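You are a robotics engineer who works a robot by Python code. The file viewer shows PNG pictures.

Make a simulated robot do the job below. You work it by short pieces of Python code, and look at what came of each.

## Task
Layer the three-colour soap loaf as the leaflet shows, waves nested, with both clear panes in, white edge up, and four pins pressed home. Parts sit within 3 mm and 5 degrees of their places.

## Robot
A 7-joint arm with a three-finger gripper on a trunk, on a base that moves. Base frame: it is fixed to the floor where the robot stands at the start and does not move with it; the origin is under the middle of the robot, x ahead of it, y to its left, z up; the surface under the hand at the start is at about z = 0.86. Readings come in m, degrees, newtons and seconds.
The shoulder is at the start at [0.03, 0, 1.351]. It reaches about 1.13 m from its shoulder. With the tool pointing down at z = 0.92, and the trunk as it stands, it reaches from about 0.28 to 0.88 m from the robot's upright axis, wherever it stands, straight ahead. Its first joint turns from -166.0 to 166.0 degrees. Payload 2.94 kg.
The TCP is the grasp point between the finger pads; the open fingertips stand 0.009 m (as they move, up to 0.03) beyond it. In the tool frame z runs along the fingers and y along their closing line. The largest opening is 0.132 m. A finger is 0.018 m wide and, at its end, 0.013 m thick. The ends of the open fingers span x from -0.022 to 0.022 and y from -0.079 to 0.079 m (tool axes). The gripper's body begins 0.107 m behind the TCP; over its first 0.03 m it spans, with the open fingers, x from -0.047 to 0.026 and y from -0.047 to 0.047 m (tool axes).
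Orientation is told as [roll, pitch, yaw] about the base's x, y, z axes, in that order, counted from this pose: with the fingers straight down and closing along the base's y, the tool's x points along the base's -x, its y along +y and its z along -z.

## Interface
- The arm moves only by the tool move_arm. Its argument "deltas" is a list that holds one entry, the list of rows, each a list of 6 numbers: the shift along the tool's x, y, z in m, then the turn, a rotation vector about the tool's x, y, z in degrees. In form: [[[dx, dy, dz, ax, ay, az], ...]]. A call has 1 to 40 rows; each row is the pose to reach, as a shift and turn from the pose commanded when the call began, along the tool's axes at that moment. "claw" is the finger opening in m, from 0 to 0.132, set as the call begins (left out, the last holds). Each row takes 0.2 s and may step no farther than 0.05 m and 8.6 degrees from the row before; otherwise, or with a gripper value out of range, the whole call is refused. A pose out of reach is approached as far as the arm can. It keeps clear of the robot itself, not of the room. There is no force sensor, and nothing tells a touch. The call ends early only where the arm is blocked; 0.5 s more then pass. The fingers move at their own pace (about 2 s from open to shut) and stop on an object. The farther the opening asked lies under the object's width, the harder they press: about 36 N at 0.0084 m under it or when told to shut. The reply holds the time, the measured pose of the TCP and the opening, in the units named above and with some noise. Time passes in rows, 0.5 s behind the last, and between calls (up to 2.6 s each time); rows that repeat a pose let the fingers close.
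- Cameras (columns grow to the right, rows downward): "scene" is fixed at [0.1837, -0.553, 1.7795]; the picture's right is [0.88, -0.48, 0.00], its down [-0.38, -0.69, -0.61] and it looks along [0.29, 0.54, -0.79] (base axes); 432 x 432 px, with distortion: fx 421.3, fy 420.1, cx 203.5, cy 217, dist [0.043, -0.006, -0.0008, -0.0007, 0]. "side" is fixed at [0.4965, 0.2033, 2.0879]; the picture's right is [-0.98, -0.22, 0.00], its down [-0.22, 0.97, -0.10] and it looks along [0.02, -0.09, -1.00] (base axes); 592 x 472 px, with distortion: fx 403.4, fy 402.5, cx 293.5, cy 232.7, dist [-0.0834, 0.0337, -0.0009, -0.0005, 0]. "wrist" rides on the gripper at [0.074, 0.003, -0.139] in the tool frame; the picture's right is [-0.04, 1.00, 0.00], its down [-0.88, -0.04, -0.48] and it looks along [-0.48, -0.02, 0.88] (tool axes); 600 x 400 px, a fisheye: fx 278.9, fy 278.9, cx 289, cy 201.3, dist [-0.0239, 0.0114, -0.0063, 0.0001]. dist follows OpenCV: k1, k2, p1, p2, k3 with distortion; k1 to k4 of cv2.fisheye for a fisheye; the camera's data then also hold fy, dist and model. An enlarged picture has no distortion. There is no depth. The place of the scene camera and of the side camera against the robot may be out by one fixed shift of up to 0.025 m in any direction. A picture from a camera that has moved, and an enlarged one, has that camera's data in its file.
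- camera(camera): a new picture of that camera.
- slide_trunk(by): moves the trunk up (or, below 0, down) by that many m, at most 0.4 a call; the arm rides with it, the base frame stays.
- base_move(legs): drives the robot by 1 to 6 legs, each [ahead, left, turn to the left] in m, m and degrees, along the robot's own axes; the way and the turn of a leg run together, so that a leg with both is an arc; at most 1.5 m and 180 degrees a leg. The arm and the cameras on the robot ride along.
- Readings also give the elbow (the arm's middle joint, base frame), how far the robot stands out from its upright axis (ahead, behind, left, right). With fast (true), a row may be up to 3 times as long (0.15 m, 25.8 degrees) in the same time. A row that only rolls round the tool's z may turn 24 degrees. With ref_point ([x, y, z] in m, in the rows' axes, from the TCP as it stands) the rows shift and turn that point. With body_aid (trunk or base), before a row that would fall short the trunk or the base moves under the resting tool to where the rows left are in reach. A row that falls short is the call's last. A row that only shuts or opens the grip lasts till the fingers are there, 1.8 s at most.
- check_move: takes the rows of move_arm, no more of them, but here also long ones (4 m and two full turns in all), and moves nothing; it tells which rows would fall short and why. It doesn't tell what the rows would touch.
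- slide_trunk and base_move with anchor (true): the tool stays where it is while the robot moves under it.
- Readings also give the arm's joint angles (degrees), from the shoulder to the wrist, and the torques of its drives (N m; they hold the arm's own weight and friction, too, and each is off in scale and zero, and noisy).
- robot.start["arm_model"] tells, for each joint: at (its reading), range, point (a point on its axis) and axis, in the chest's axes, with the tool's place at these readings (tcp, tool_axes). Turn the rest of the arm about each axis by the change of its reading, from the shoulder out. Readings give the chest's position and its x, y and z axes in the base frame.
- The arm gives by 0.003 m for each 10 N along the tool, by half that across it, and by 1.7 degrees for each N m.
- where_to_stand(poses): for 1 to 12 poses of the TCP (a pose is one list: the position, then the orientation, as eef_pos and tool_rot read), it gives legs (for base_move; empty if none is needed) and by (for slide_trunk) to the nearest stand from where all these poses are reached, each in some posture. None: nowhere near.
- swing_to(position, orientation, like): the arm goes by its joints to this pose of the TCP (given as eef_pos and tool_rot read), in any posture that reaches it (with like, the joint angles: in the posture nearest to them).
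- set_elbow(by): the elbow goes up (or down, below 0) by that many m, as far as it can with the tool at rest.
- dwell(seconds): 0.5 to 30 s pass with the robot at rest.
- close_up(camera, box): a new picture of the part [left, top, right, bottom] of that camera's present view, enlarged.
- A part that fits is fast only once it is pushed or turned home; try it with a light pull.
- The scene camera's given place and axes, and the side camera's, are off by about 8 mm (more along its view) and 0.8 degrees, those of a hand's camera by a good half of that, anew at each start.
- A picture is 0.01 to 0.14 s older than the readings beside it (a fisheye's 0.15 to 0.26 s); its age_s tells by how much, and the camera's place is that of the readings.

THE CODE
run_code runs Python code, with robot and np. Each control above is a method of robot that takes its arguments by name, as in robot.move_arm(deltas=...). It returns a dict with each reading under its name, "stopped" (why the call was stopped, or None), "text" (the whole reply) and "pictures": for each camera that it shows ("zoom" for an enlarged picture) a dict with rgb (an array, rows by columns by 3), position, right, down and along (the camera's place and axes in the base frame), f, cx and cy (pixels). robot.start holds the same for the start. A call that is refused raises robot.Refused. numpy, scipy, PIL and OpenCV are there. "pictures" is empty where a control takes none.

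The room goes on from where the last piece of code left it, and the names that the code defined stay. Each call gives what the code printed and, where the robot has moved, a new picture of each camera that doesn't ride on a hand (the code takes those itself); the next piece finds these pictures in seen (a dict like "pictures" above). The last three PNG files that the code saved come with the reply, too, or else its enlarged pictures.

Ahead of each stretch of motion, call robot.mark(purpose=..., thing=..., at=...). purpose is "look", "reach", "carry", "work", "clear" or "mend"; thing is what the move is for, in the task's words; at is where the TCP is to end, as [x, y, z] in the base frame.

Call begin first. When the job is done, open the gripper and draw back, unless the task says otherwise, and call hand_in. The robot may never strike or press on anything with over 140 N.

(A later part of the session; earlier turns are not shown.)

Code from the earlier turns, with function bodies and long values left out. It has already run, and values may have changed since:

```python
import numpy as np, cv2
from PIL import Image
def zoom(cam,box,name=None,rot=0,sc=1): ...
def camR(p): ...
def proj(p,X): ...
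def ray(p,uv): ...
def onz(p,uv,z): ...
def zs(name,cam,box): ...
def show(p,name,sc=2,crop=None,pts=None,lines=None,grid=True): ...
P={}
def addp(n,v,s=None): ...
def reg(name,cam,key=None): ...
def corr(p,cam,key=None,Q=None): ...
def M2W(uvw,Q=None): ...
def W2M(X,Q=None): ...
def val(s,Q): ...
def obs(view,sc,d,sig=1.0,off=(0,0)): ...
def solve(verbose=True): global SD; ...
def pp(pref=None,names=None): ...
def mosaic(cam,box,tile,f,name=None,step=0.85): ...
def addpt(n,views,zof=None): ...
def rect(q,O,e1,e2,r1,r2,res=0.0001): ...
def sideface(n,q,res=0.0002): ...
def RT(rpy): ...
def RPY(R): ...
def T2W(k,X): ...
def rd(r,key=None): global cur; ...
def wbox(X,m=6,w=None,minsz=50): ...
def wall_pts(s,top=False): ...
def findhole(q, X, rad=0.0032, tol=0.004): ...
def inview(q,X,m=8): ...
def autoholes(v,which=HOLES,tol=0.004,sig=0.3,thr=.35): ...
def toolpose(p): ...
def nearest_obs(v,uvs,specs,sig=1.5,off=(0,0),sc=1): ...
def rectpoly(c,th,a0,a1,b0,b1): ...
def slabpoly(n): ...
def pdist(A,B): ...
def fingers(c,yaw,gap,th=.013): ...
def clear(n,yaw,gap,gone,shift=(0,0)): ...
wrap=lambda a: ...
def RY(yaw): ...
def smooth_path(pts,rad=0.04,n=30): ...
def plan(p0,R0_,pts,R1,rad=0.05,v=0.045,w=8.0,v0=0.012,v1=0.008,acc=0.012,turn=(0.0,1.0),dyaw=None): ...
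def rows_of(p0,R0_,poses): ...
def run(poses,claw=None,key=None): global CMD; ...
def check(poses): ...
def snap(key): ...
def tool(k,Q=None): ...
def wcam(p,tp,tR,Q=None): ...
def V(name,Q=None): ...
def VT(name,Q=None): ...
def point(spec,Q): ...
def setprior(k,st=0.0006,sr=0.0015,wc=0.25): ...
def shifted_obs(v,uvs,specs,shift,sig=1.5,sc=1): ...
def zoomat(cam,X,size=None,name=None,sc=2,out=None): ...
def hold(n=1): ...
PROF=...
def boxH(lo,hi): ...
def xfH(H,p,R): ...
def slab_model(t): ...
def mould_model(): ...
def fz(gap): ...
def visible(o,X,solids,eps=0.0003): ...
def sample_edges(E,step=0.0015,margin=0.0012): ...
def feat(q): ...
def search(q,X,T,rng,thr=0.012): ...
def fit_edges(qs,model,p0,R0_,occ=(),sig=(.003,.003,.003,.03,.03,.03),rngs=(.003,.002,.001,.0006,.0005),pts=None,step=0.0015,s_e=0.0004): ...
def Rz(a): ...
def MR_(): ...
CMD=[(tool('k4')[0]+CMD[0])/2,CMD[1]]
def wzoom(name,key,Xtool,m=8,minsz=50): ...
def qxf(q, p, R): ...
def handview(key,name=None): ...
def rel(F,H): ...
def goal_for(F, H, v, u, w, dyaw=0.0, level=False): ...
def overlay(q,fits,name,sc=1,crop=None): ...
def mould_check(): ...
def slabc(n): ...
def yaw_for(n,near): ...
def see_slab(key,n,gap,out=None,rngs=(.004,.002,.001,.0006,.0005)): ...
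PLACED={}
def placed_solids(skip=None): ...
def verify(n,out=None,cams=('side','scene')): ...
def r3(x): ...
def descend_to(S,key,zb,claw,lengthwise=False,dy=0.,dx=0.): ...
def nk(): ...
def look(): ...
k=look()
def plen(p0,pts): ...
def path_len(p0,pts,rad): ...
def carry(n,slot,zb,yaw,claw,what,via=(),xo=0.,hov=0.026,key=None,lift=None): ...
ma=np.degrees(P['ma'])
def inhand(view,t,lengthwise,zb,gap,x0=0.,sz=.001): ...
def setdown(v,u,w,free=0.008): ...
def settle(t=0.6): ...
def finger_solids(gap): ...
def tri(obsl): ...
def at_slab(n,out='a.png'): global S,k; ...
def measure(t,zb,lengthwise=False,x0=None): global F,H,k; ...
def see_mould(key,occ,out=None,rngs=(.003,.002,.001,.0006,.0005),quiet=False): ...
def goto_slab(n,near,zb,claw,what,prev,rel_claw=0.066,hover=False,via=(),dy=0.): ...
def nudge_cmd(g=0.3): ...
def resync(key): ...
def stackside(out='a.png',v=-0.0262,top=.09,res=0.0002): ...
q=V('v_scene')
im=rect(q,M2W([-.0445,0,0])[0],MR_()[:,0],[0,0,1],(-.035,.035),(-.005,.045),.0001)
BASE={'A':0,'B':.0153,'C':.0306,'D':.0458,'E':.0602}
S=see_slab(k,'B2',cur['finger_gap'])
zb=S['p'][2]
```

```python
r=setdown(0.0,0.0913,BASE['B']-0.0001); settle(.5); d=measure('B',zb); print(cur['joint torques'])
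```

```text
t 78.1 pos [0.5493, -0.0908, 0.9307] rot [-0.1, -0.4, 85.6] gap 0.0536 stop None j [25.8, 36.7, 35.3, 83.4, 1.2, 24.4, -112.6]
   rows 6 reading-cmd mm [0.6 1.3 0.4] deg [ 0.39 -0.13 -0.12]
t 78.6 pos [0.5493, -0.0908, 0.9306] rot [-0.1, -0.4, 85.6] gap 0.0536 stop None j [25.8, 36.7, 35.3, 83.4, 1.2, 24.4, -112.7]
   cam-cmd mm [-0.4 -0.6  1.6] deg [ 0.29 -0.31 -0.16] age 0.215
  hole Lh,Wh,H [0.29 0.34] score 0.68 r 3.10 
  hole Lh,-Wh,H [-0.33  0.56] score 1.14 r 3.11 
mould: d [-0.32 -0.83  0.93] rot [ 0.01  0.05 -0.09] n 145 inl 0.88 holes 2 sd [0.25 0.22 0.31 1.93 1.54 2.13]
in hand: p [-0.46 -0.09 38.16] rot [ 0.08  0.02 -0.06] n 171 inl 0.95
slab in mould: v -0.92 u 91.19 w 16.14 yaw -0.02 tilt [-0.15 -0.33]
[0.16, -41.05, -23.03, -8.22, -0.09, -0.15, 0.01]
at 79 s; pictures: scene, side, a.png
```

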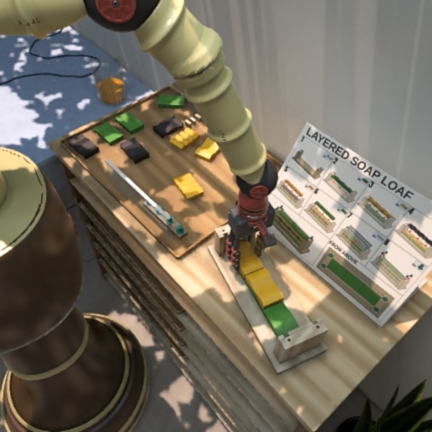

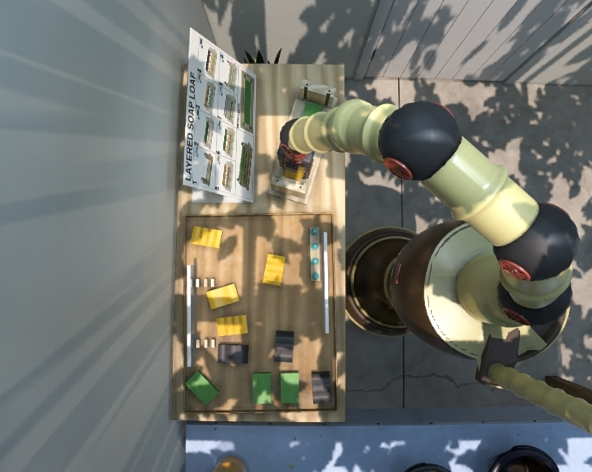

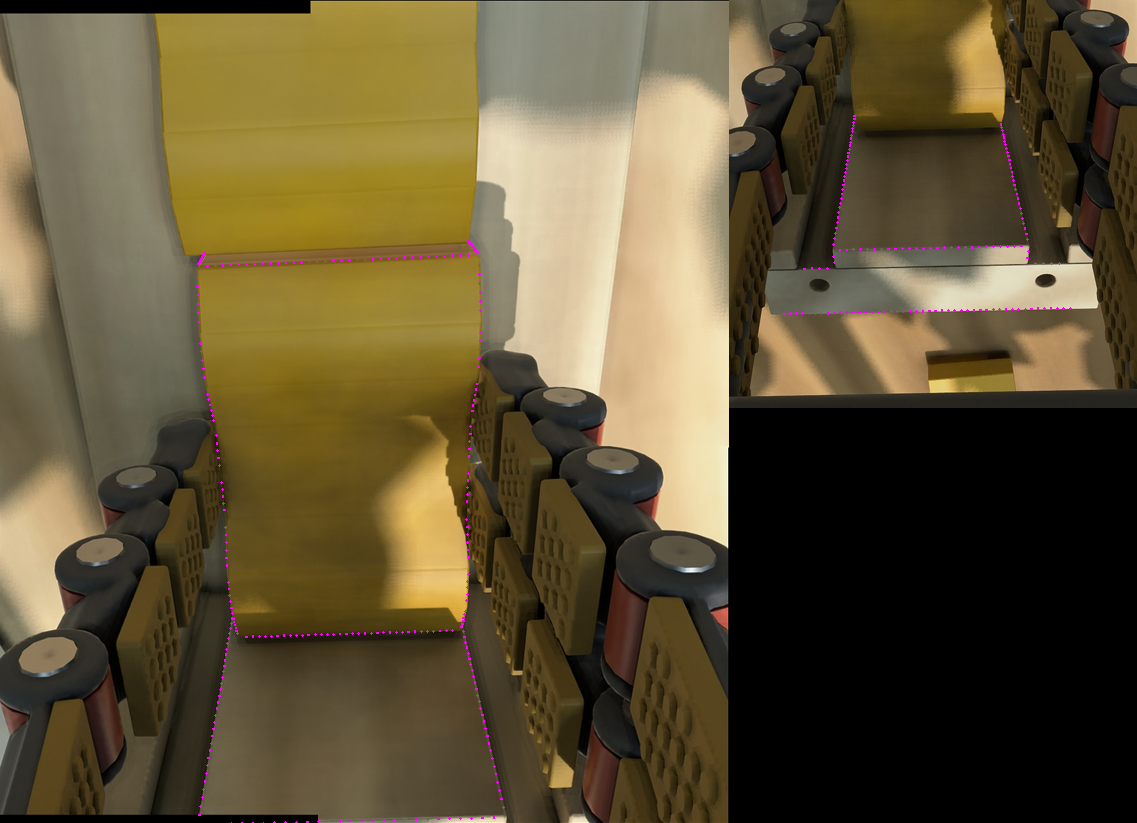

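```python
PLACED['B2']=(-0.0009,0.0913,0.0155)
q=V('s_tray'); OB={}
X,e=tri([(q,(233,453)),(V('c_tray'),(1006,433))]); print('post top',X,e); hp=X[2]
for i,(x,y) in enumerate([(143,453),(191,453),(233,453),(141,823),(190,823),(232,823)]): OB[f'post{i}']=onz(q,[(x-10,y-24),(x+10,y-24),(x+10,y+24),(x-10,y+24)],hp)[:,:2]
X,e=tri([(q,(985,1232)),(V('c_tray'),(27,393))]); print('rim top',X,e); X,e=tri([(q,(953,31)),(V('c_tray'),(722,1076))]); print('rim top',X,e,P['tz'])
rim=onz(q,[(75,54),(948,37),(978,1226),(64,1245)],P['tz']+.008)[:,:2]
for i in range(4):
    a,b=rim[i],rim[(i+1)%4]; n=(a+b)/2-rim.mean(0); n=n/np.linalg.norm(n)*.006; OB[f'rim{i}']=np.array([a,b,b+n,a+n])
OB['holder']=onz(q,[(819,117),(873,116),(881,438),(825,439)],P['bz'])[:,:2]
for a in 'NF':
    p0=np.array([P[a+'0_x'],P[a+'0_y']]);p1=np.array([P[a+'1_x'],P[a+'1_y']]); d=p1-p0
    OB['pane'+a]=rectpoly((p0+p1)/2,np.arctan2(d[1],d[0]),-.143,.143,-.005,.005)
gone=['A1','A2','A3','B3','B2']
y=yaw_for('B1',29)
for dx in(0,.003,.006): print(dx,clear('B1',y,.062,gone,(RY(y)@[dx,.001,0])[:2]))
gone+=['B1']
for n,y,g in(('C3',15,.097),('C3',15,.095),('C3',105,.062),('C1',98,.097),('C2',11,.066)): print(n,y,g,clear(n,yaw_for(n,y),g,gone))
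for n,y,g in(('E1',147,.062),('E1',-33,.062),('D1',3,.066),('D3',19,.066),('E3',103,.066)): print(n,y,g,clear(n,yaw_for(n,y),g,gone+['C1','C2','C3']))
```

```text
post top [0.7195 0.2977 0.8826] [array([0.3, 0.2]), array([ 0.4, -0.1])]
rim top [0.2765 0.5892 0.8736] [array([1.3, 0.8]), array([1.4, 0.1])]
rim top [0.4103 0.0132 0.8744] [array([0.7, 0.5]), array([ 1. , -0.1])] 0.8642634815779565
0 [(14.1, 'D3'), (4.3, 'post2')]
0.003 [(14.7, 'D3'), (7.2, 'post2')]
0.006 [(15.2, 'D3'), (10.1, 'post2')]
C3 15 0.097 [(3.0, 'rim2'), (34.7, 'rim1')]
C3 15 0.095 [(4.0, 'rim2'), (34.7, 'rim1')]
C3 105 0.062 [(-3.3, 'rim1'), (22.6, 'E3')]
C1 98 0.097 [(52.3, 'E3'), (45.2, 'C2')]
C2 11 0.066 [(39.0, 'E2'), (10.1, 'D3')]
E1 147 0.062 [(45.4, 'paneF'), (11.5, 'rim3')]
E1 -33 0.062 [(2.4, 'rim3'), (58.4, 'paneF')]
D1 3 0.066 [(34.0, 'rim3'), (17.2, 'rim0')]
D3 19 0.066 [(34.4, 'post5'), (81.2, 'post2')]
E3 103 0.066 [(45.3, 'rim2'), (9.8, 'E2')]
at 79 s; pictures: none, as the robot has not moved
```

```python
def goto_slab(n,near,zb,claw,what,prev,rel_claw=0.066,hover=False,via=(),dy=0.,dx=0.):
    robot.mark(purpose='clear',thing=prev,at=r3([CMD[0][0],CMD[0][1],max(1.025,CMD[0][2]+.06)]))
    run(hold(1),claw=rel_claw); nudge_cmd(.4)
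    Rg=RY(yaw_for(n,near)); c=slabc(n)+Rg@np.array([dx,dy,-zb]); robot.mark(purpose='reach',thing=what,at=r3(c))
    p0=CMD[0]; zt=max(1.025,p0[2]+.06); end=c+[0,0,.04] if hover else c
    pts=[[p0[0],p0[1],zt]]+[[a,b,zt] for a,b in via]+[[c[0],c[1],zt-.015],end]; rad=[0,.04]+[.1]*len(via)+[.06,0]
    L=path_len(p0,pts,rad); s0=max(.025,P['mz']+.085+.03+.012-p0[2])
    ps=plan(*CMD,pts,Rg,rad=rad,v0=.006,v1=.006 if hover else .003,acc=.010,turn=(s0/L,(L-(.04 if hover else .085))/L))
    run(ps,claw=None if claw==rel_claw else claw)
goto_slab('B1',29,0.0380,0.064,'yellow wave slab','yellow wave slab',rel_claw=0.064,dx=.005,via=[(0.58,0.08)])
at_slab('B1'); verify('B2','b.png');
```

```text
t 79.6 pos [0.5483, -0.0905, 0.9291] rot [0.0, -0.4, 85.6] gap 0.0643 stop None j [25.8, 36.7, 35.3, 83.4, 1.3, 24.3, -112.8]
   rows 1 reading-cmd mm [-0.4  1.6 -1.2] deg [ 0.4  -0.03 -0.12]
t 84.2 pos [0.677, 0.3281, 0.9027] rot [-0.1, -0.1, 29.6] gap 0.0643 stop None j [-14.9, 49.6, 29.3, 67.6, -0.2, 33.0, -14.7]
   rows 18 reading-cmd mm [ 0.1 -0.2  0.4] deg [-0.04 -0.14  0.33]
t 84.7 pos [0.6768, 0.3283, 0.9028] rot [-0.1, -0.1, 29.6] gap 0.0643 stop None j [-14.9, 49.6, 29.3, 67.6, -0.2, 33.0, -14.6]
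   cam-cmd mm [-0.2  0.   1.4] deg [-0.16 -0.13  0.2 ] age 0.204
B1 seen: d [ 0.22 -0.4  -0.61] rot [-0.02 -0.06 -0.1 ] n 206 inl 0.99 tool frame [-4.8  0.4 39.5]
angle in tool 0.38
B2 placed at v -1.45 u 91.36 w 16.39 yaw 0.07 tilt [-0.43 -0.2 ] n 301 inl 0.72
at 85 s; pictures: scene, side, a.png, b.png
```

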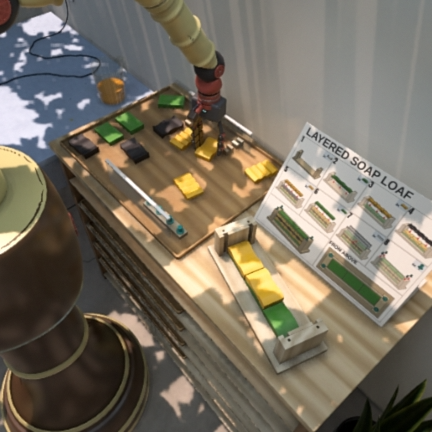

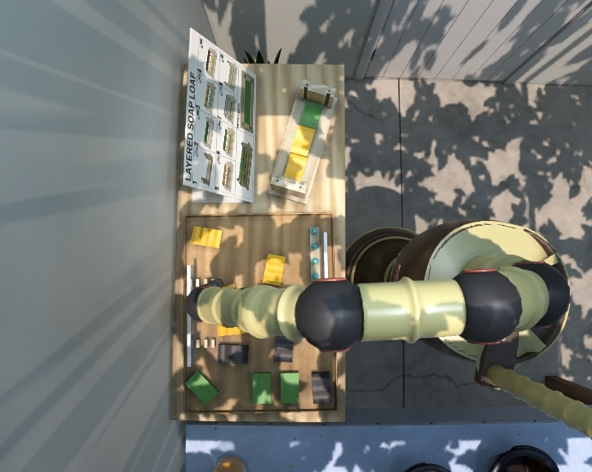

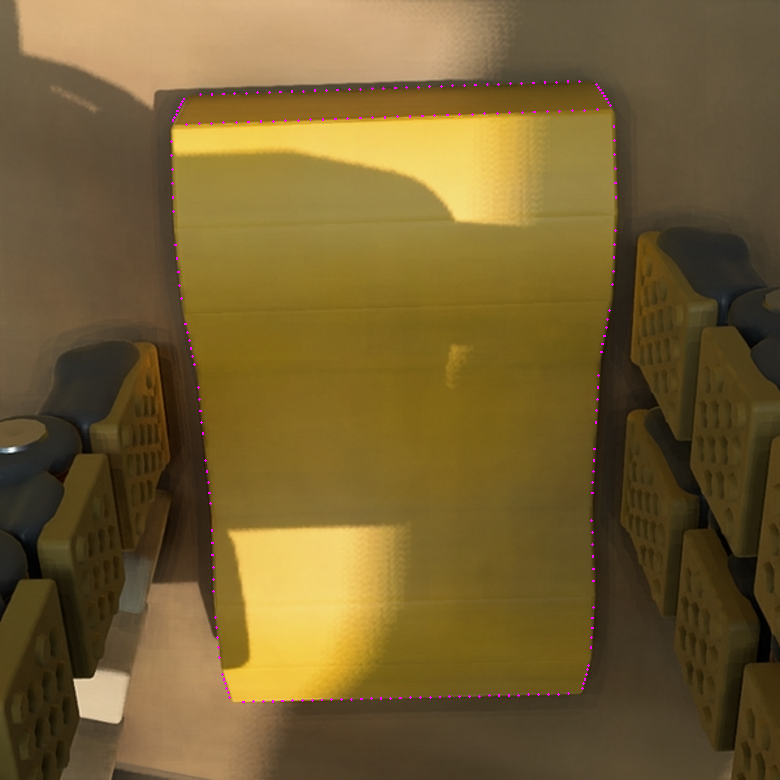

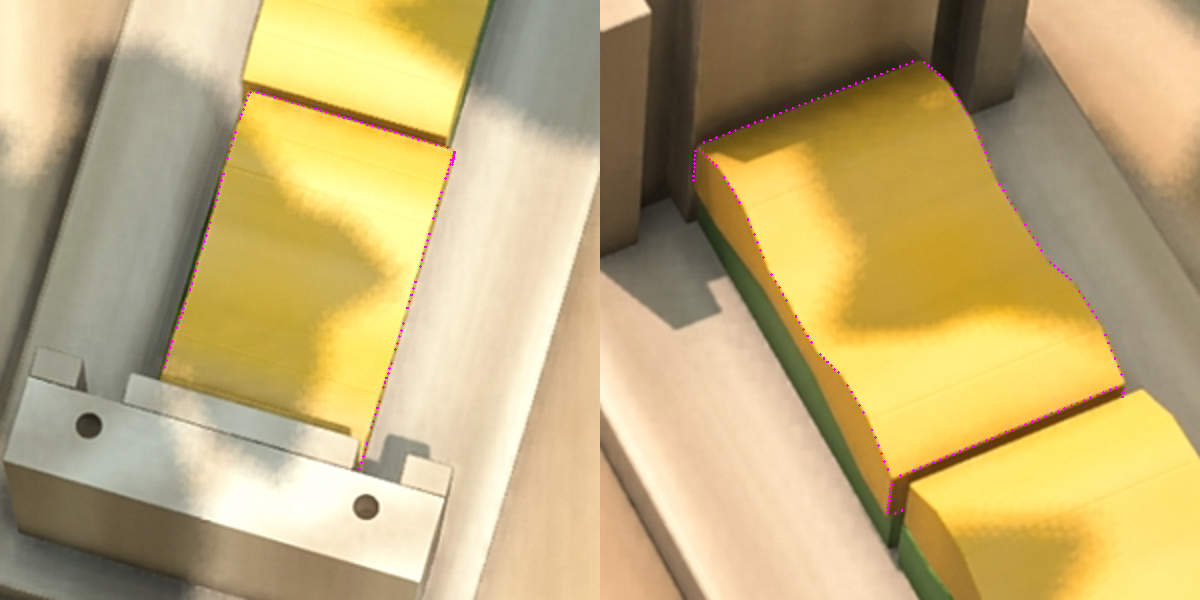

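```python
PLACED['B2']=(-0.0014,0.0914,0.0158)
BASE={'A':0,'B':.0157,'C':.0310,'D':.0463,'E':.0607}
zb=S['p'][2]
r=carry('B1',-1,zb,ma+90,0.047,'yellow wave slab',key=k,via=[(0.58,0.05)],xo=S['p'][0])
settle(); d=measure('B',zb)
```

```text
t 91.0 pos [0.534, -0.2719, 0.9571] rot [-0.2, -0.1, 85.5] gap 0.0538 stop None j [40.4, 43.2, 29.9, 70.9, 0.2, 35.5, -126.3]
   rows 22 reading-cmd mm [-2.4  0.4 -0.1] deg [ 0.08 -0.21 -0.13]
t 91.6 pos [0.5345, -0.2717, 0.9568] rot [-0.2, -0.1, 85.5] gap 0.0538 stop None j [40.4, 43.2, 29.9, 70.9, 0.3, 35.5, -126.3]
   cam-cmd mm [-1.2 -0.3  0.6] deg [-0.14 -0.17 -0.18] age 0.207
  hole -Lh,Wh,H [-0.26  0.08] score 0.76 r 3.10 
  hole -Lh,-Wh,H [-0.78  0.16] score 1.17 r 3.10 
mould: d [-0.29 -0.18  0.77] rot [-0.09 -0.02 -0.08] n 390 inl 0.69 holes 2 sd [0.11 0.07 0.15 0.79 1.6  0.45]
in hand: p [-5.51 -0.08 39.67] rot [ 0.05  0.03 -0.2 ] n 122 inl 0.94
slab in mould: v -0.92 u -85.74 w 40.70 yaw -0.28 tilt [-0.12 -0.06]
at 92 s; pictures: scene, side, a.png
```

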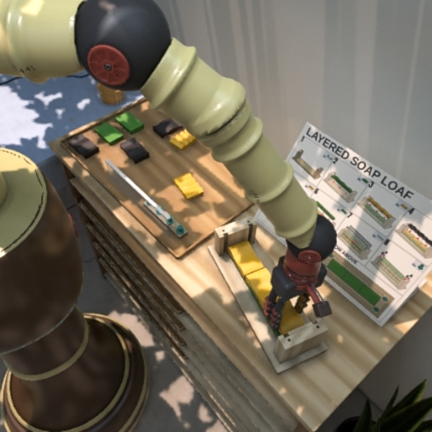

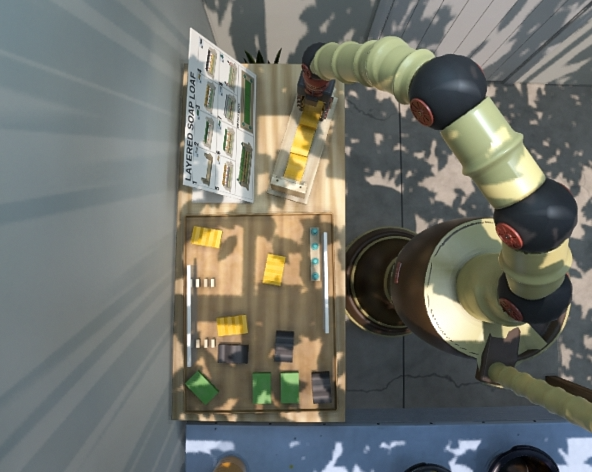

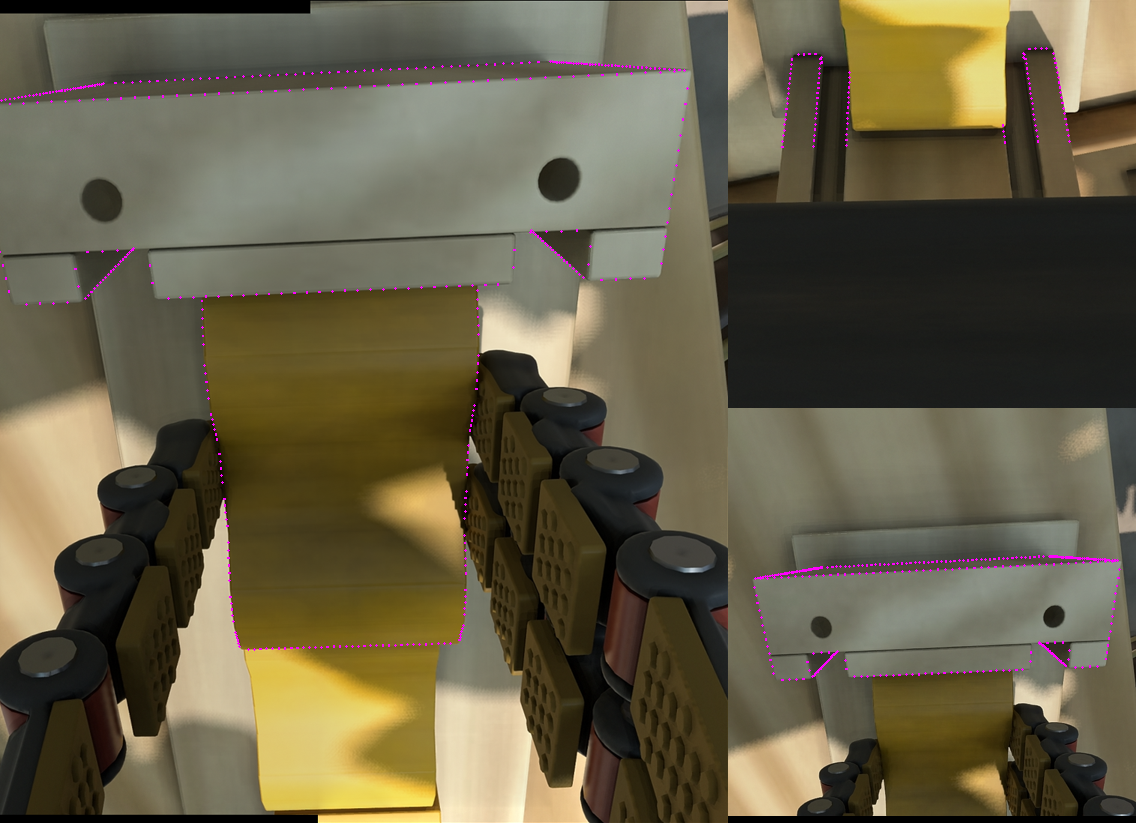

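```python
r=setdown(-0.0003,-0.0904,BASE['B']-0.0001); settle(.5); d=measure('B',zb); print(cur['joint torques'])
```

```text
t 92.9 pos [0.5362, -0.2781, 0.9319] rot [-0.1, 0.0, 86.0] gap 0.0538 stop None j [40.7, 46.3, 29.8, 68.7, 0.3, 34.8, -127.1]
   rows 6 reading-cmd mm [-0.4 -1.  -0.2] deg [-0.01 -0.1   0.09]
t 93.4 pos [0.5357, -0.2776, 0.9319] rot [-0.1, 0.0, 86.0] gap 0.0538 stop None j [40.7, 46.3, 29.9, 68.8, 0.3, 34.7, -127.1]
   cam-cmd mm [-1.   0.6  1.5] deg [-0.02 -0.24  0.1 ] age 0.198
  hole -Lh,Wh,H [0.21 0.35] score 0.74 r 3.10 
  hole -Lh,-Wh,H [-0.41  0.43] score 1.15 r 3.11 
mould: d [ 0.05 -0.03  0.62] rot [-0.13  0.   -0.06] n 307 inl 0.71 holes 2 sd [0.16 0.09 0.16 0.92 1.64 0.71]
in hand: p [-5.64 -0.08 39.64] rot [ 0.03  0.01 -0.28] n 106 inl 0.95
slab in mould: v -0.15 u -90.61 w 16.26 yaw 0.15 tilt [-0.13 -0.12]
[0.37, -46.59, -25.09, -9.82, -0.12, -0.02, -0.02]
at 93 s; pictures: scene, side, a.png
```

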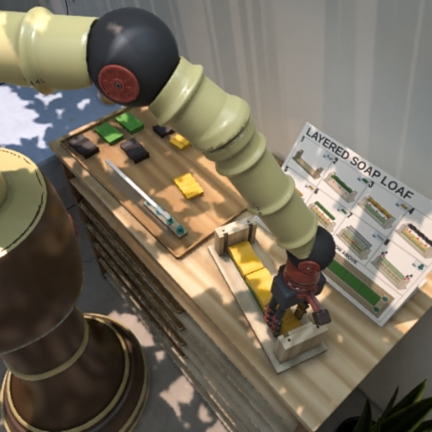

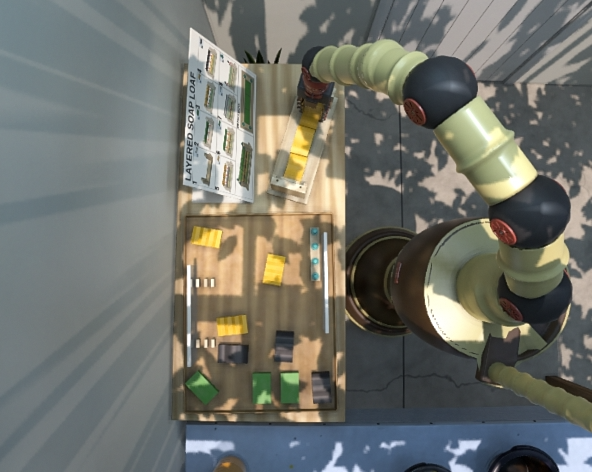

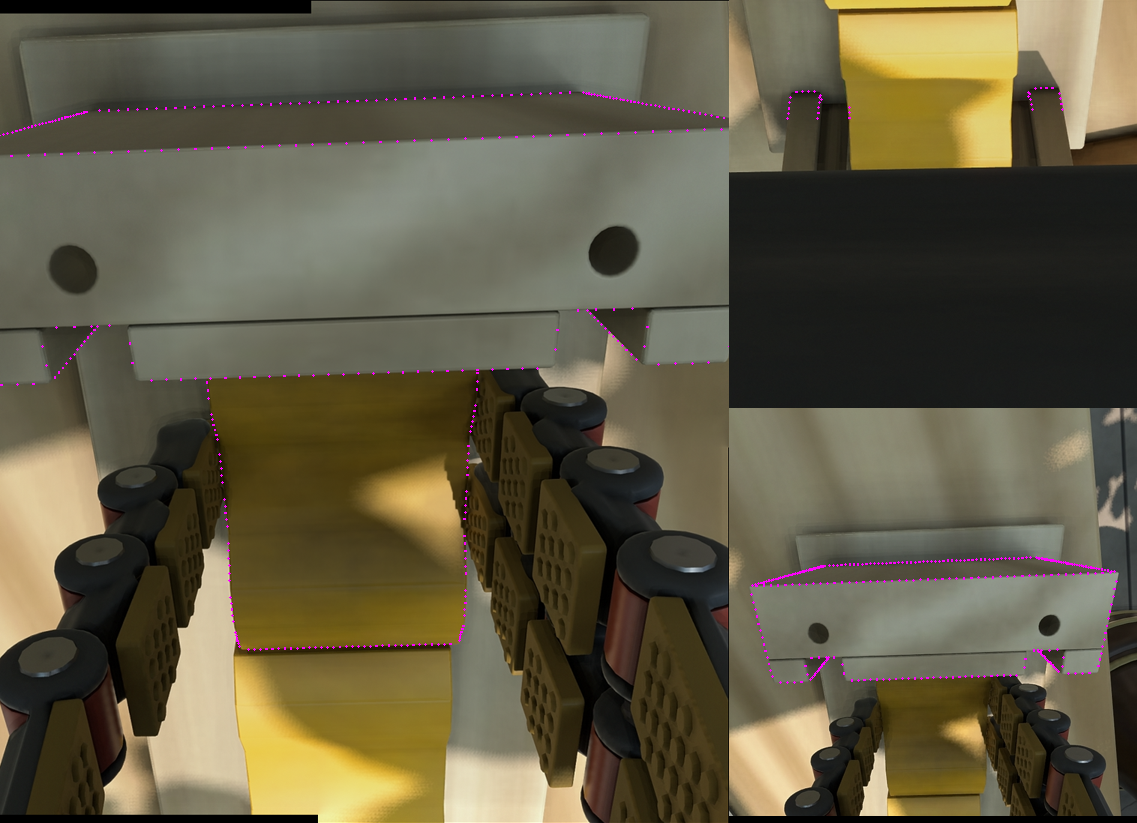

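```python
PLACED['B1']=(-0.0002,-0.0905,0.0158)
goto_slab('C3',15,0.0365,0.098,'black slab','yellow wave slab',rel_claw=0.066,via=[(0.47,0.15)])
at_slab('C3'); verify('B1','b.png');
```

```text
t 94.5 pos [0.5357, -0.2776, 0.9315] rot [-0.1, -0.1, 86.0] gap 0.0657 stop None j [40.7, 47.1, 28.0, 70.1, 0.3, 34.4, -127.1]
   rows 1 reading-cmd mm [-0.9 -0.5 -0.6] deg [ 0.09 -0.11  0.09]
t 100.7 pos [0.3375, 0.5352, 0.9028] rot [-0.2, 0.0, 15.6] gap 0.0974 stop None j [-51.1, 30.7, 43.6, 91.9, -0.4, 13.6, 35.7]
   rows 26 reading-cmd mm [1.6 2.3 2. ] deg [-0.19 -0.05 -0.06]
t 101.2 pos [0.3375, 0.5354, 0.9028] rot [-0.2, 0.0, 15.5] gap 0.0974 stop None j [-51.1, 30.7, 43.6, 91.9, -0.5, 13.6, 35.8]
   cam-cmd mm [1.3 2.5 1.4] deg [-0.24 -0.13 -0.15] age 0.205
C3 seen: d [ 0.42 -0.28 -0.19] rot [ 0.03 -0.03  0.17] n 180 inl 0.97 tool frame [ 1.8 -1.4 38.5]
angle in tool -0.33
B1 placed at v -0.44 u -90.43 w 16.19 yaw 0.25 tilt [ 0.09 -0.09] n 294 inl 0.68
at 101 s; pictures: scene, side, a.png, b.png
```

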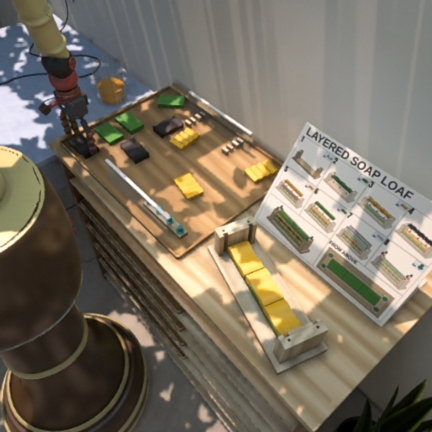

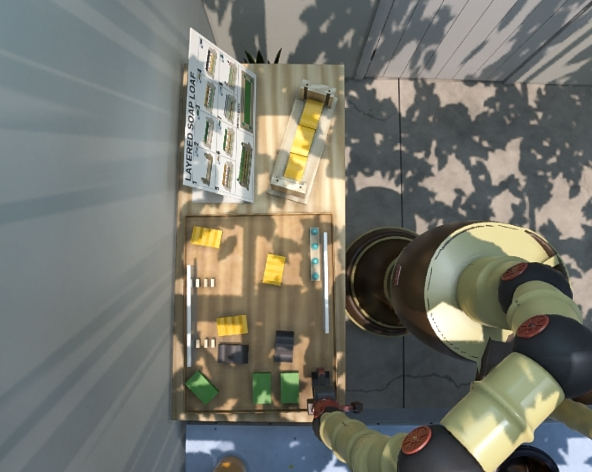

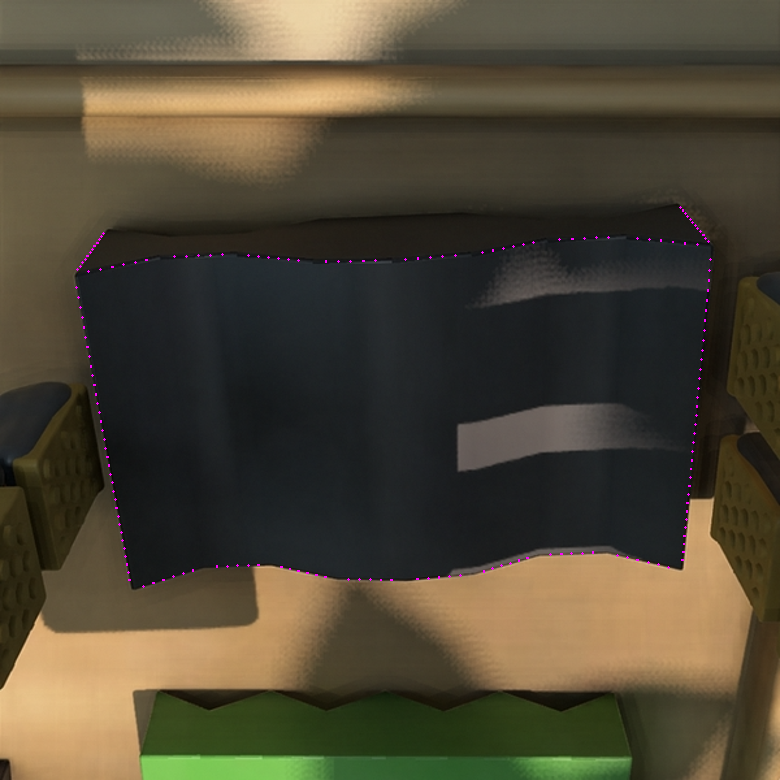

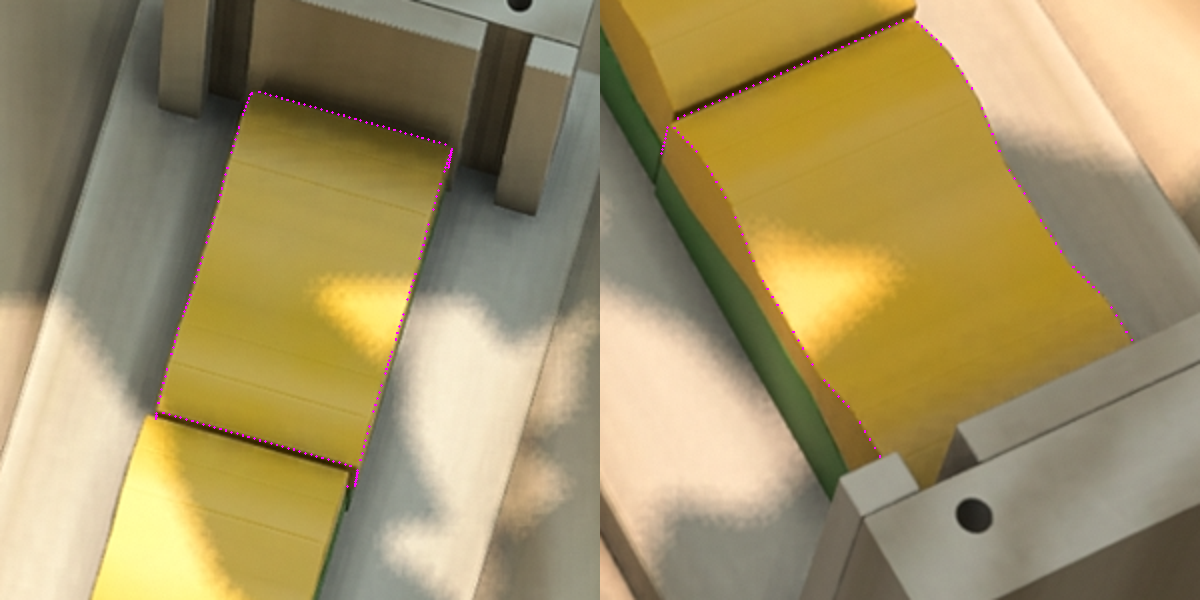

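```python
PLACED['B1']=(-0.0004,-0.0904,0.0158)
zb=S['p'][2]
r=carry('C3',0,zb,ma,0.0825,'black slab',key=k,hov=0.017,xo=S['p'][0])
settle(); d=measure('C',zb,True)
```

```text
t 108.1 pos [0.5433, -0.1817, 0.9617] rot [0.0, -0.1, -4.5] gap 0.0887 stop None j [33.4, 36.9, 33.7, 78.1, 0.3, 30.9, -29.3]
   rows 25 reading-cmd mm [-1.9 -0.4 -0.7] deg [-0.01 -0.1  -0.13]
t 108.7 pos [0.5434, -0.1817, 0.9616] rot [0.0, -0.1, -4.5] gap 0.0887 stop None j [33.4, 36.9, 33.6, 78.1, 0.3, 30.9, -29.3]
   cam-cmd mm [-0.9  0.8 -0.8] deg [-0.09 -0.05 -0.19] age 0.23
  hole Lh,Wh,H [0.1  0.45] score 0.81 r 3.09 
  hole Lh,-Wh,H [-0.19  0.63] score 1.10 r 3.09 
  hole -Lh,Wh,H [-0.05 -0.83] score 1.02 r 3.06 
  hole -Lh,-Wh,H [-0.34 -0.8 ] score 1.23 r 3.04 
mould: d [-0.57 -0.14  0.61] rot [ 0.    0.07 -0.03] n 770 inl 0.55 holes 4 sd [0.05 0.06 0.02 0.63 0.62 0.36]
in hand: p [ 0.67 -0.08 37.96] rot [-0.03 -0.08 -0.1 ] n 180 inl 0.85
slab in mould: v 0.37 u 0.09 w 47.07 yaw -0.23 tilt [-0.17 -0.04]
at 109 s; pictures: scene, side, a.png
```

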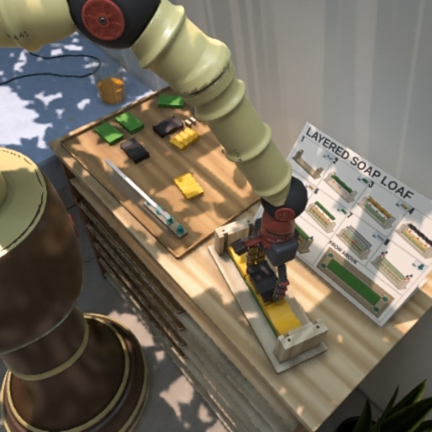

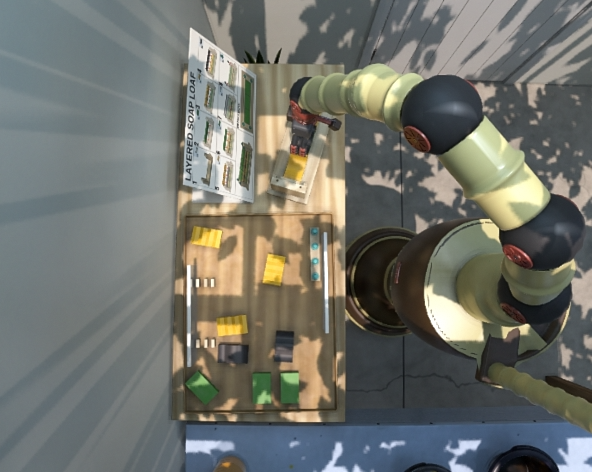

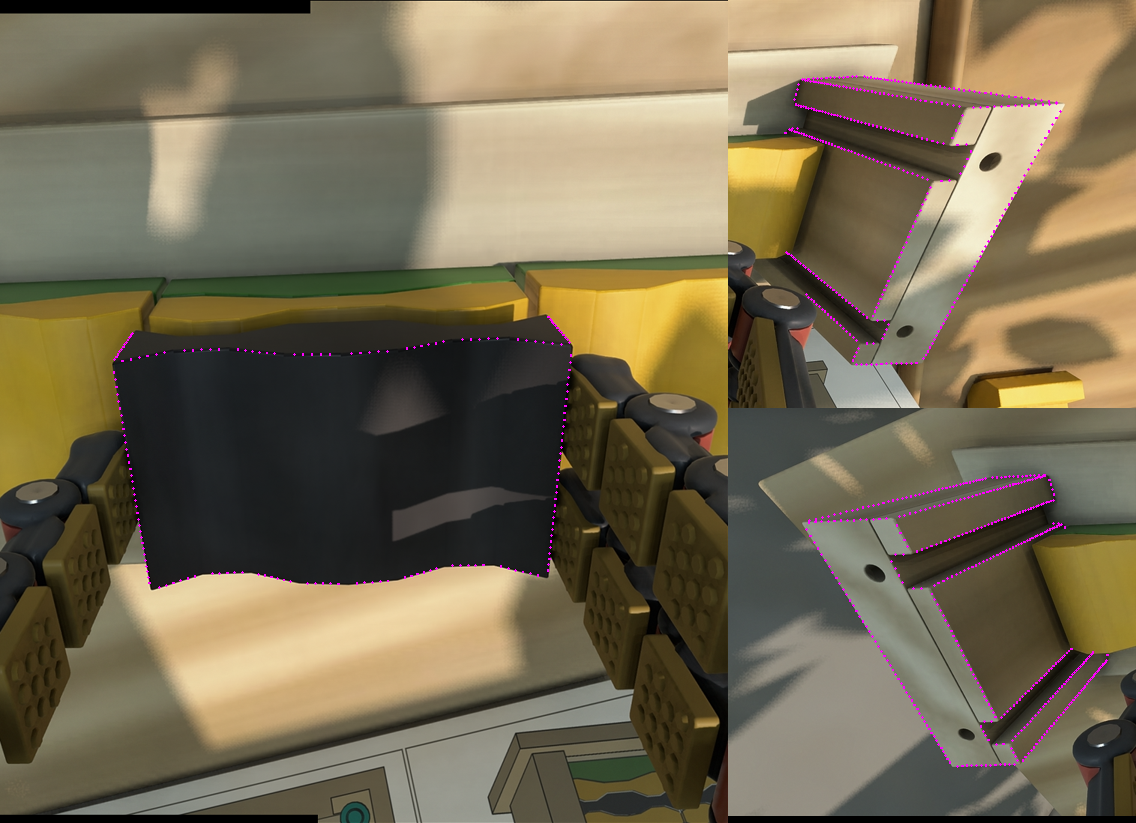

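```python
r=setdown(0.0003,0.0001,BASE['C']+0.0002); settle(.5); d=measure('C',zb,True); print(cur['joint torques'])
```

```text
t 109.7 pos [0.5449, -0.1819, 0.9454] rot [0.1, 0.0, -4.0] gap 0.0887 stop None j [33.4, 38.6, 33.9, 77.1, 0.3, 30.1, -29.8]
   rows 4 reading-cmd mm [-0.2 -0.6 -1.1] deg [ 0.1  -0.01  0.14]
t 110.3 pos [0.5451, -0.1815, 0.9453] rot [0.0, 0.0, -4.0] gap 0.0887 stop None j [33.3, 38.6, 33.9, 77.1, 0.2, 30.1, -29.6]
   cam-cmd mm [ 0.2  0.7 -0.2] deg [-0.1   0.01  0.11] age 0.224
  hole Lh,Wh,H [1.28 0.71] score 0.82 r 3.09 
  hole Lh,-Wh,H [1.09 0.7 ] score 1.12 r 3.06 
  hole -Lh,Wh,H [ 1.7  -0.36] score 1.02 r 3.07 
  hole -Lh,-Wh,H [ 1.27 -0.35] score 1.23 r 3.03 
mould: d [1.03 0.29 0.43] rot [-0.07  0.01  0.01] n 780 inl 0.55 holes 4 sd [0.05 0.07 0.02 0.58 0.58 0.37]
in hand: p [ 0.75 -0.1  37.87] rot [-0.14 -0.06 -0.15] n 180 inl 0.97
slab in mould: v 0.07 u -0.23 w 31.51 yaw 0.19 tilt [-0.15 -0.08]
[-0.69, -44.59, -24.98, -9.48, 0.0, -0.21, 0.06]
at 110 s; pictures: scene, side, a.png
```

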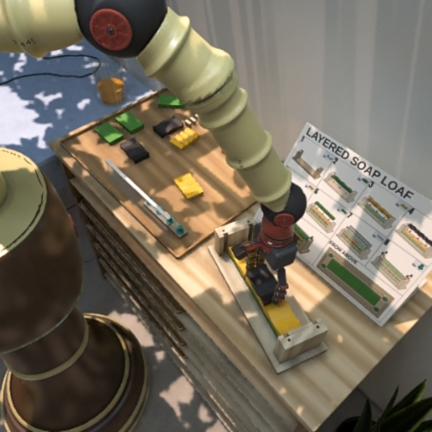

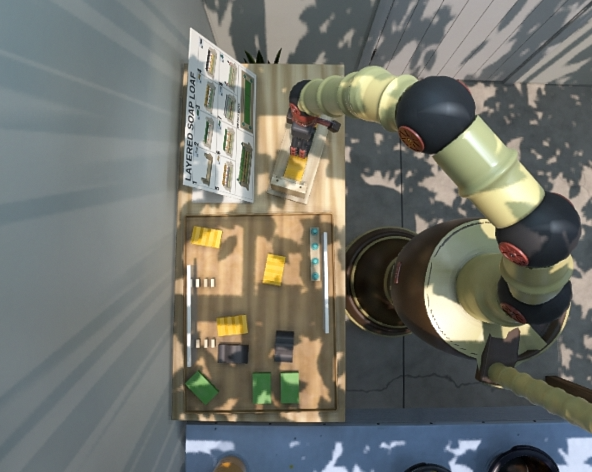

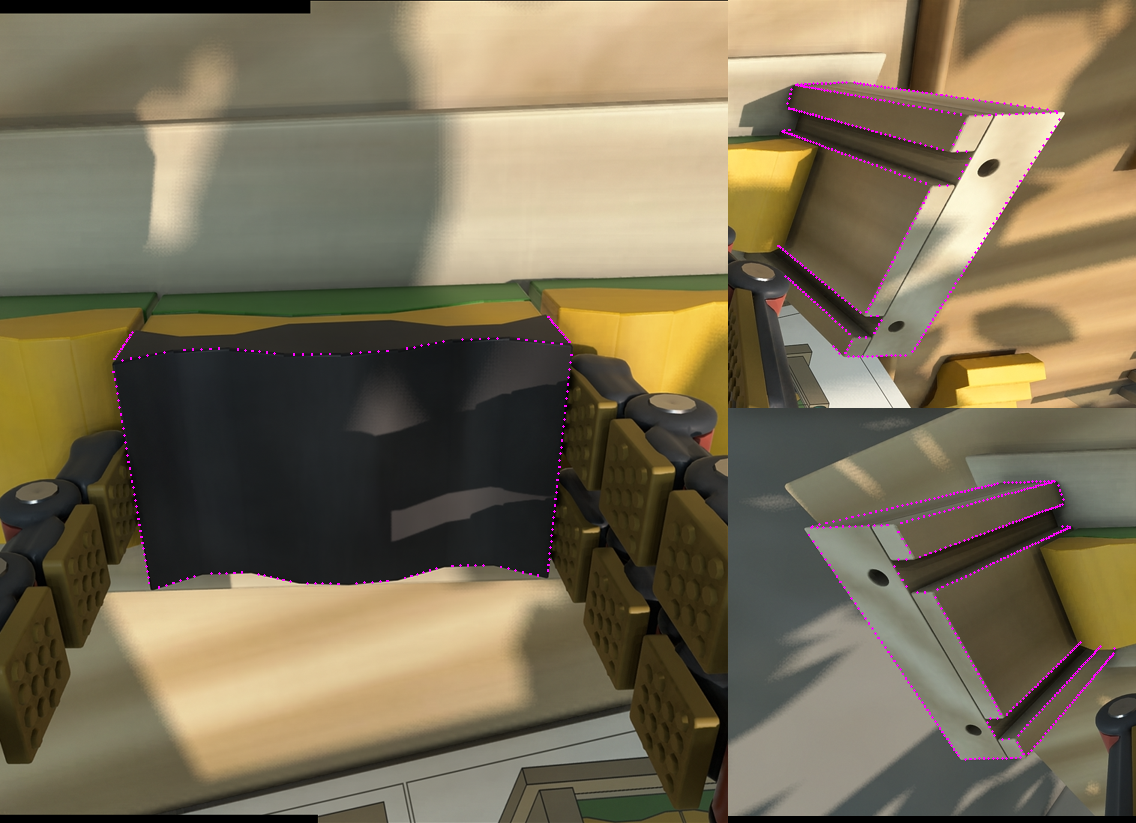

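```python
PLACED['C3']=(0.0001,-0.0002,0.0312)
goto_slab('C1',98,0.0375,0.097,'black slab','black slab',rel_claw=0.097)
at_slab('C1'); verify('C3','b.png');
```

```text
t 111.0 pos [0.5454, -0.1821, 0.9454] rot [0.1, 0.1, -4.0] gap 0.097 stop None j [33.4, 38.8, 33.8, 76.9, 0.2, 30.3, -29.7]
   rows 1 reading-cmd mm [ 0.3 -0.8 -1.1] deg [0.11 0.09 0.14]
t 116.7 pos [0.4712, 0.4352, 0.9003] rot [-0.3, 0.2, 98.5] gap 0.097 stop None j [-32.5, 33.1, 42.6, 86.7, -0.6, 17.1, -65.6]
   rows 23 reading-cmd mm [ 1.7 -1.4 -1.5] deg [-0.15 -0.33 -0.09]
t 117.2 pos [0.4713, 0.4354, 0.9003] rot [-0.3, 0.2, 98.5] gap 0.097 stop None j [-32.5, 33.2, 42.5, 86.6, -0.6, 17.1, -65.5]
   cam-cmd mm [ 1.   0.2 -0.1] deg [-0.06 -0.41 -0.13] age 0.218
C1 seen: d [-0.4   0.75 -0.58] rot [ 0.01  0.03 -0.03] n 216 inl 0.98 tool frame [-0.5  2.3 37.2]
angle in tool -0.08
C3 placed at v 0.55 u 0.06 w 31.56 yaw 0.26 tilt [-0.03 -0.16] n 454 inl 0.57
at 117 s; pictures: scene, side, a.png, b.png
```

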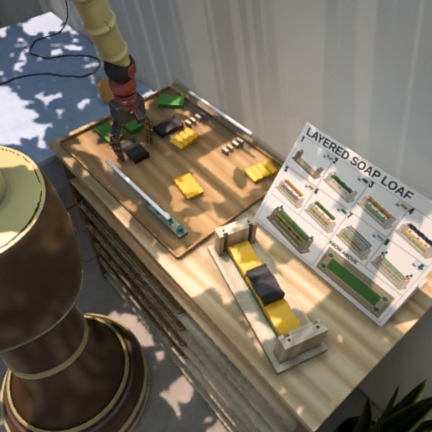

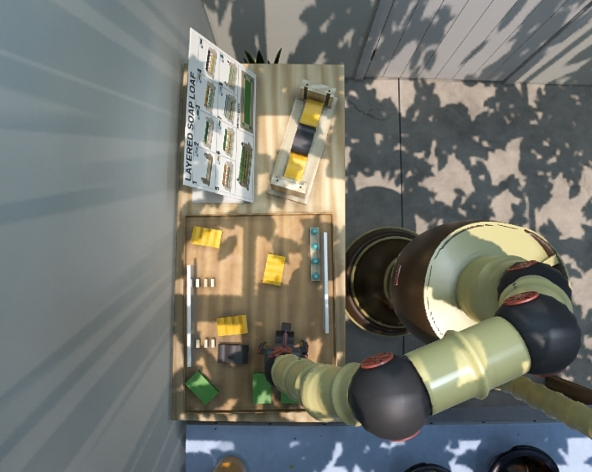

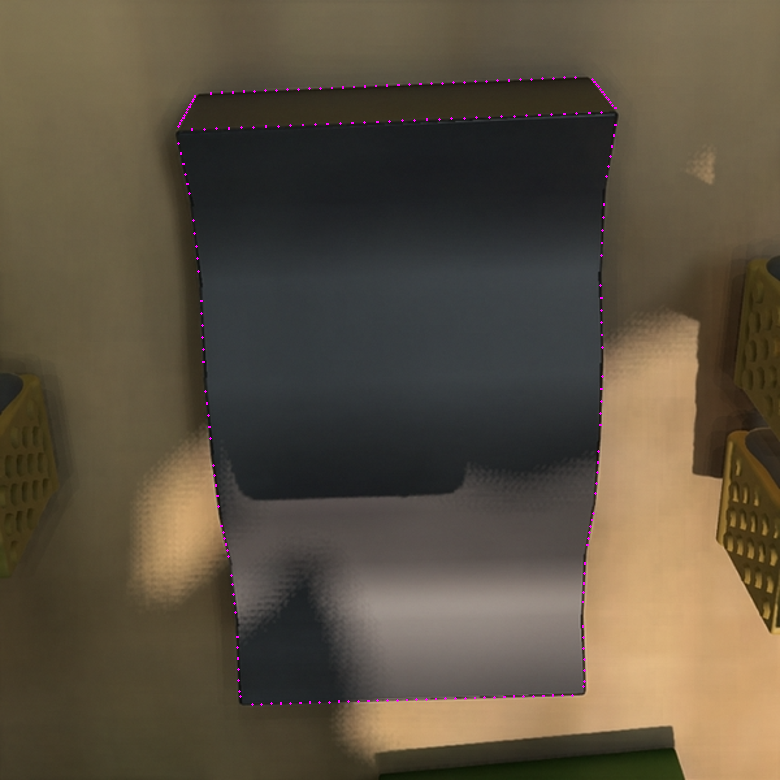

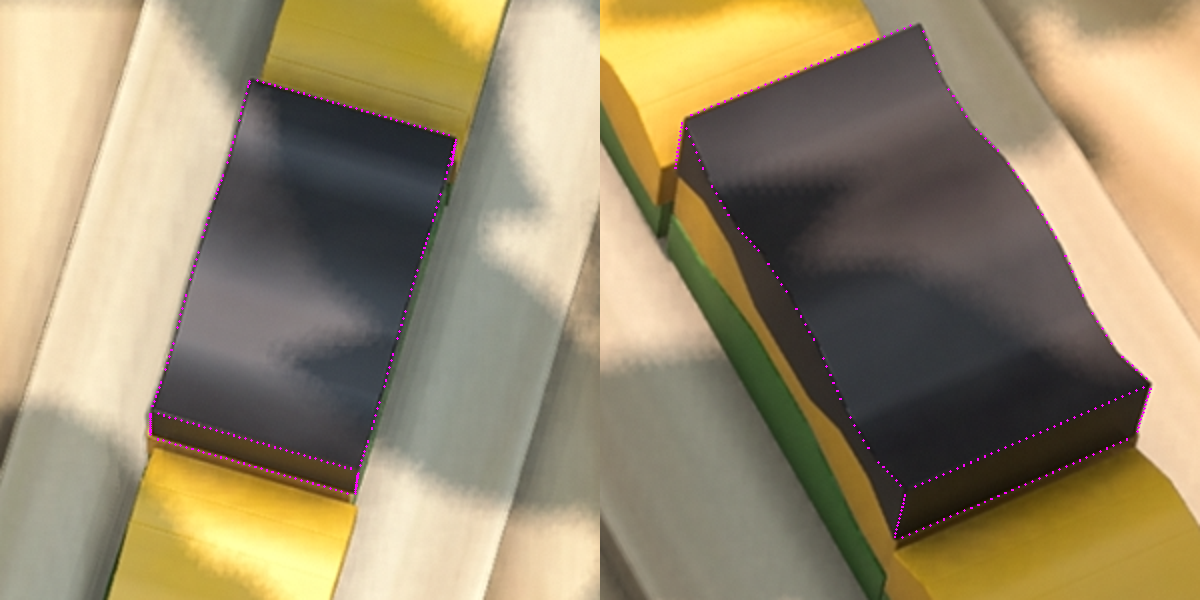

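```python
PLACED['C3']=(0.0005,0.0,0.0313)
zb=S['p'][2]
r=carry('C1',-1,zb,ma+90,0.047,'black slab',key=k,hov=0.029,xo=S['p'][0])
settle(); d=measure('C',zb)
```

```text
t 123.9 pos [0.5359, -0.2667, 0.971] rot [-0.1, 0.0, 85.6] gap 0.0536 stop None j [40.0, 40.9, 31.0, 71.1, 0.1, 36.6, -125.9]
   rows 23 reading-cmd mm [-0.8  1.3 -2.2] deg [-0.01 -0.1  -0.03]
t 124.5 pos [0.536, -0.2668, 0.9711] rot [0.1, 0.0, 85.6] gap 0.0536 stop None j [40.0, 41.0, 31.0, 71.0, 0.2, 36.7, -126.0]
   cam-cmd mm [-1.1  0.1  0.1] deg [ 0.09 -0.11  0.05] age 0.226
  hole -Lh,Wh,H [0.33 0.28] score 0.76 r 3.10 
  hole -Lh,-Wh,H [-0.02  0.33] score 1.20 r 3.09 
mould: d [0.32 0.1  0.52] rot [-0.08 -0.02 -0.05] n 458 inl 0.83 holes 2 sd [0.11 0.07 0.18 0.82 1.66 0.41]
in hand: p [-0.75 -0.13 37.24] rot [ 0.03  0.06 -0.08] n 213 inl 0.91
slab in mould: v -1.02 u -85.85 w 58.23 yaw -0.02 tilt [ 0.05 -0.06]
at 125 s; pictures: scene, side, a.png
```

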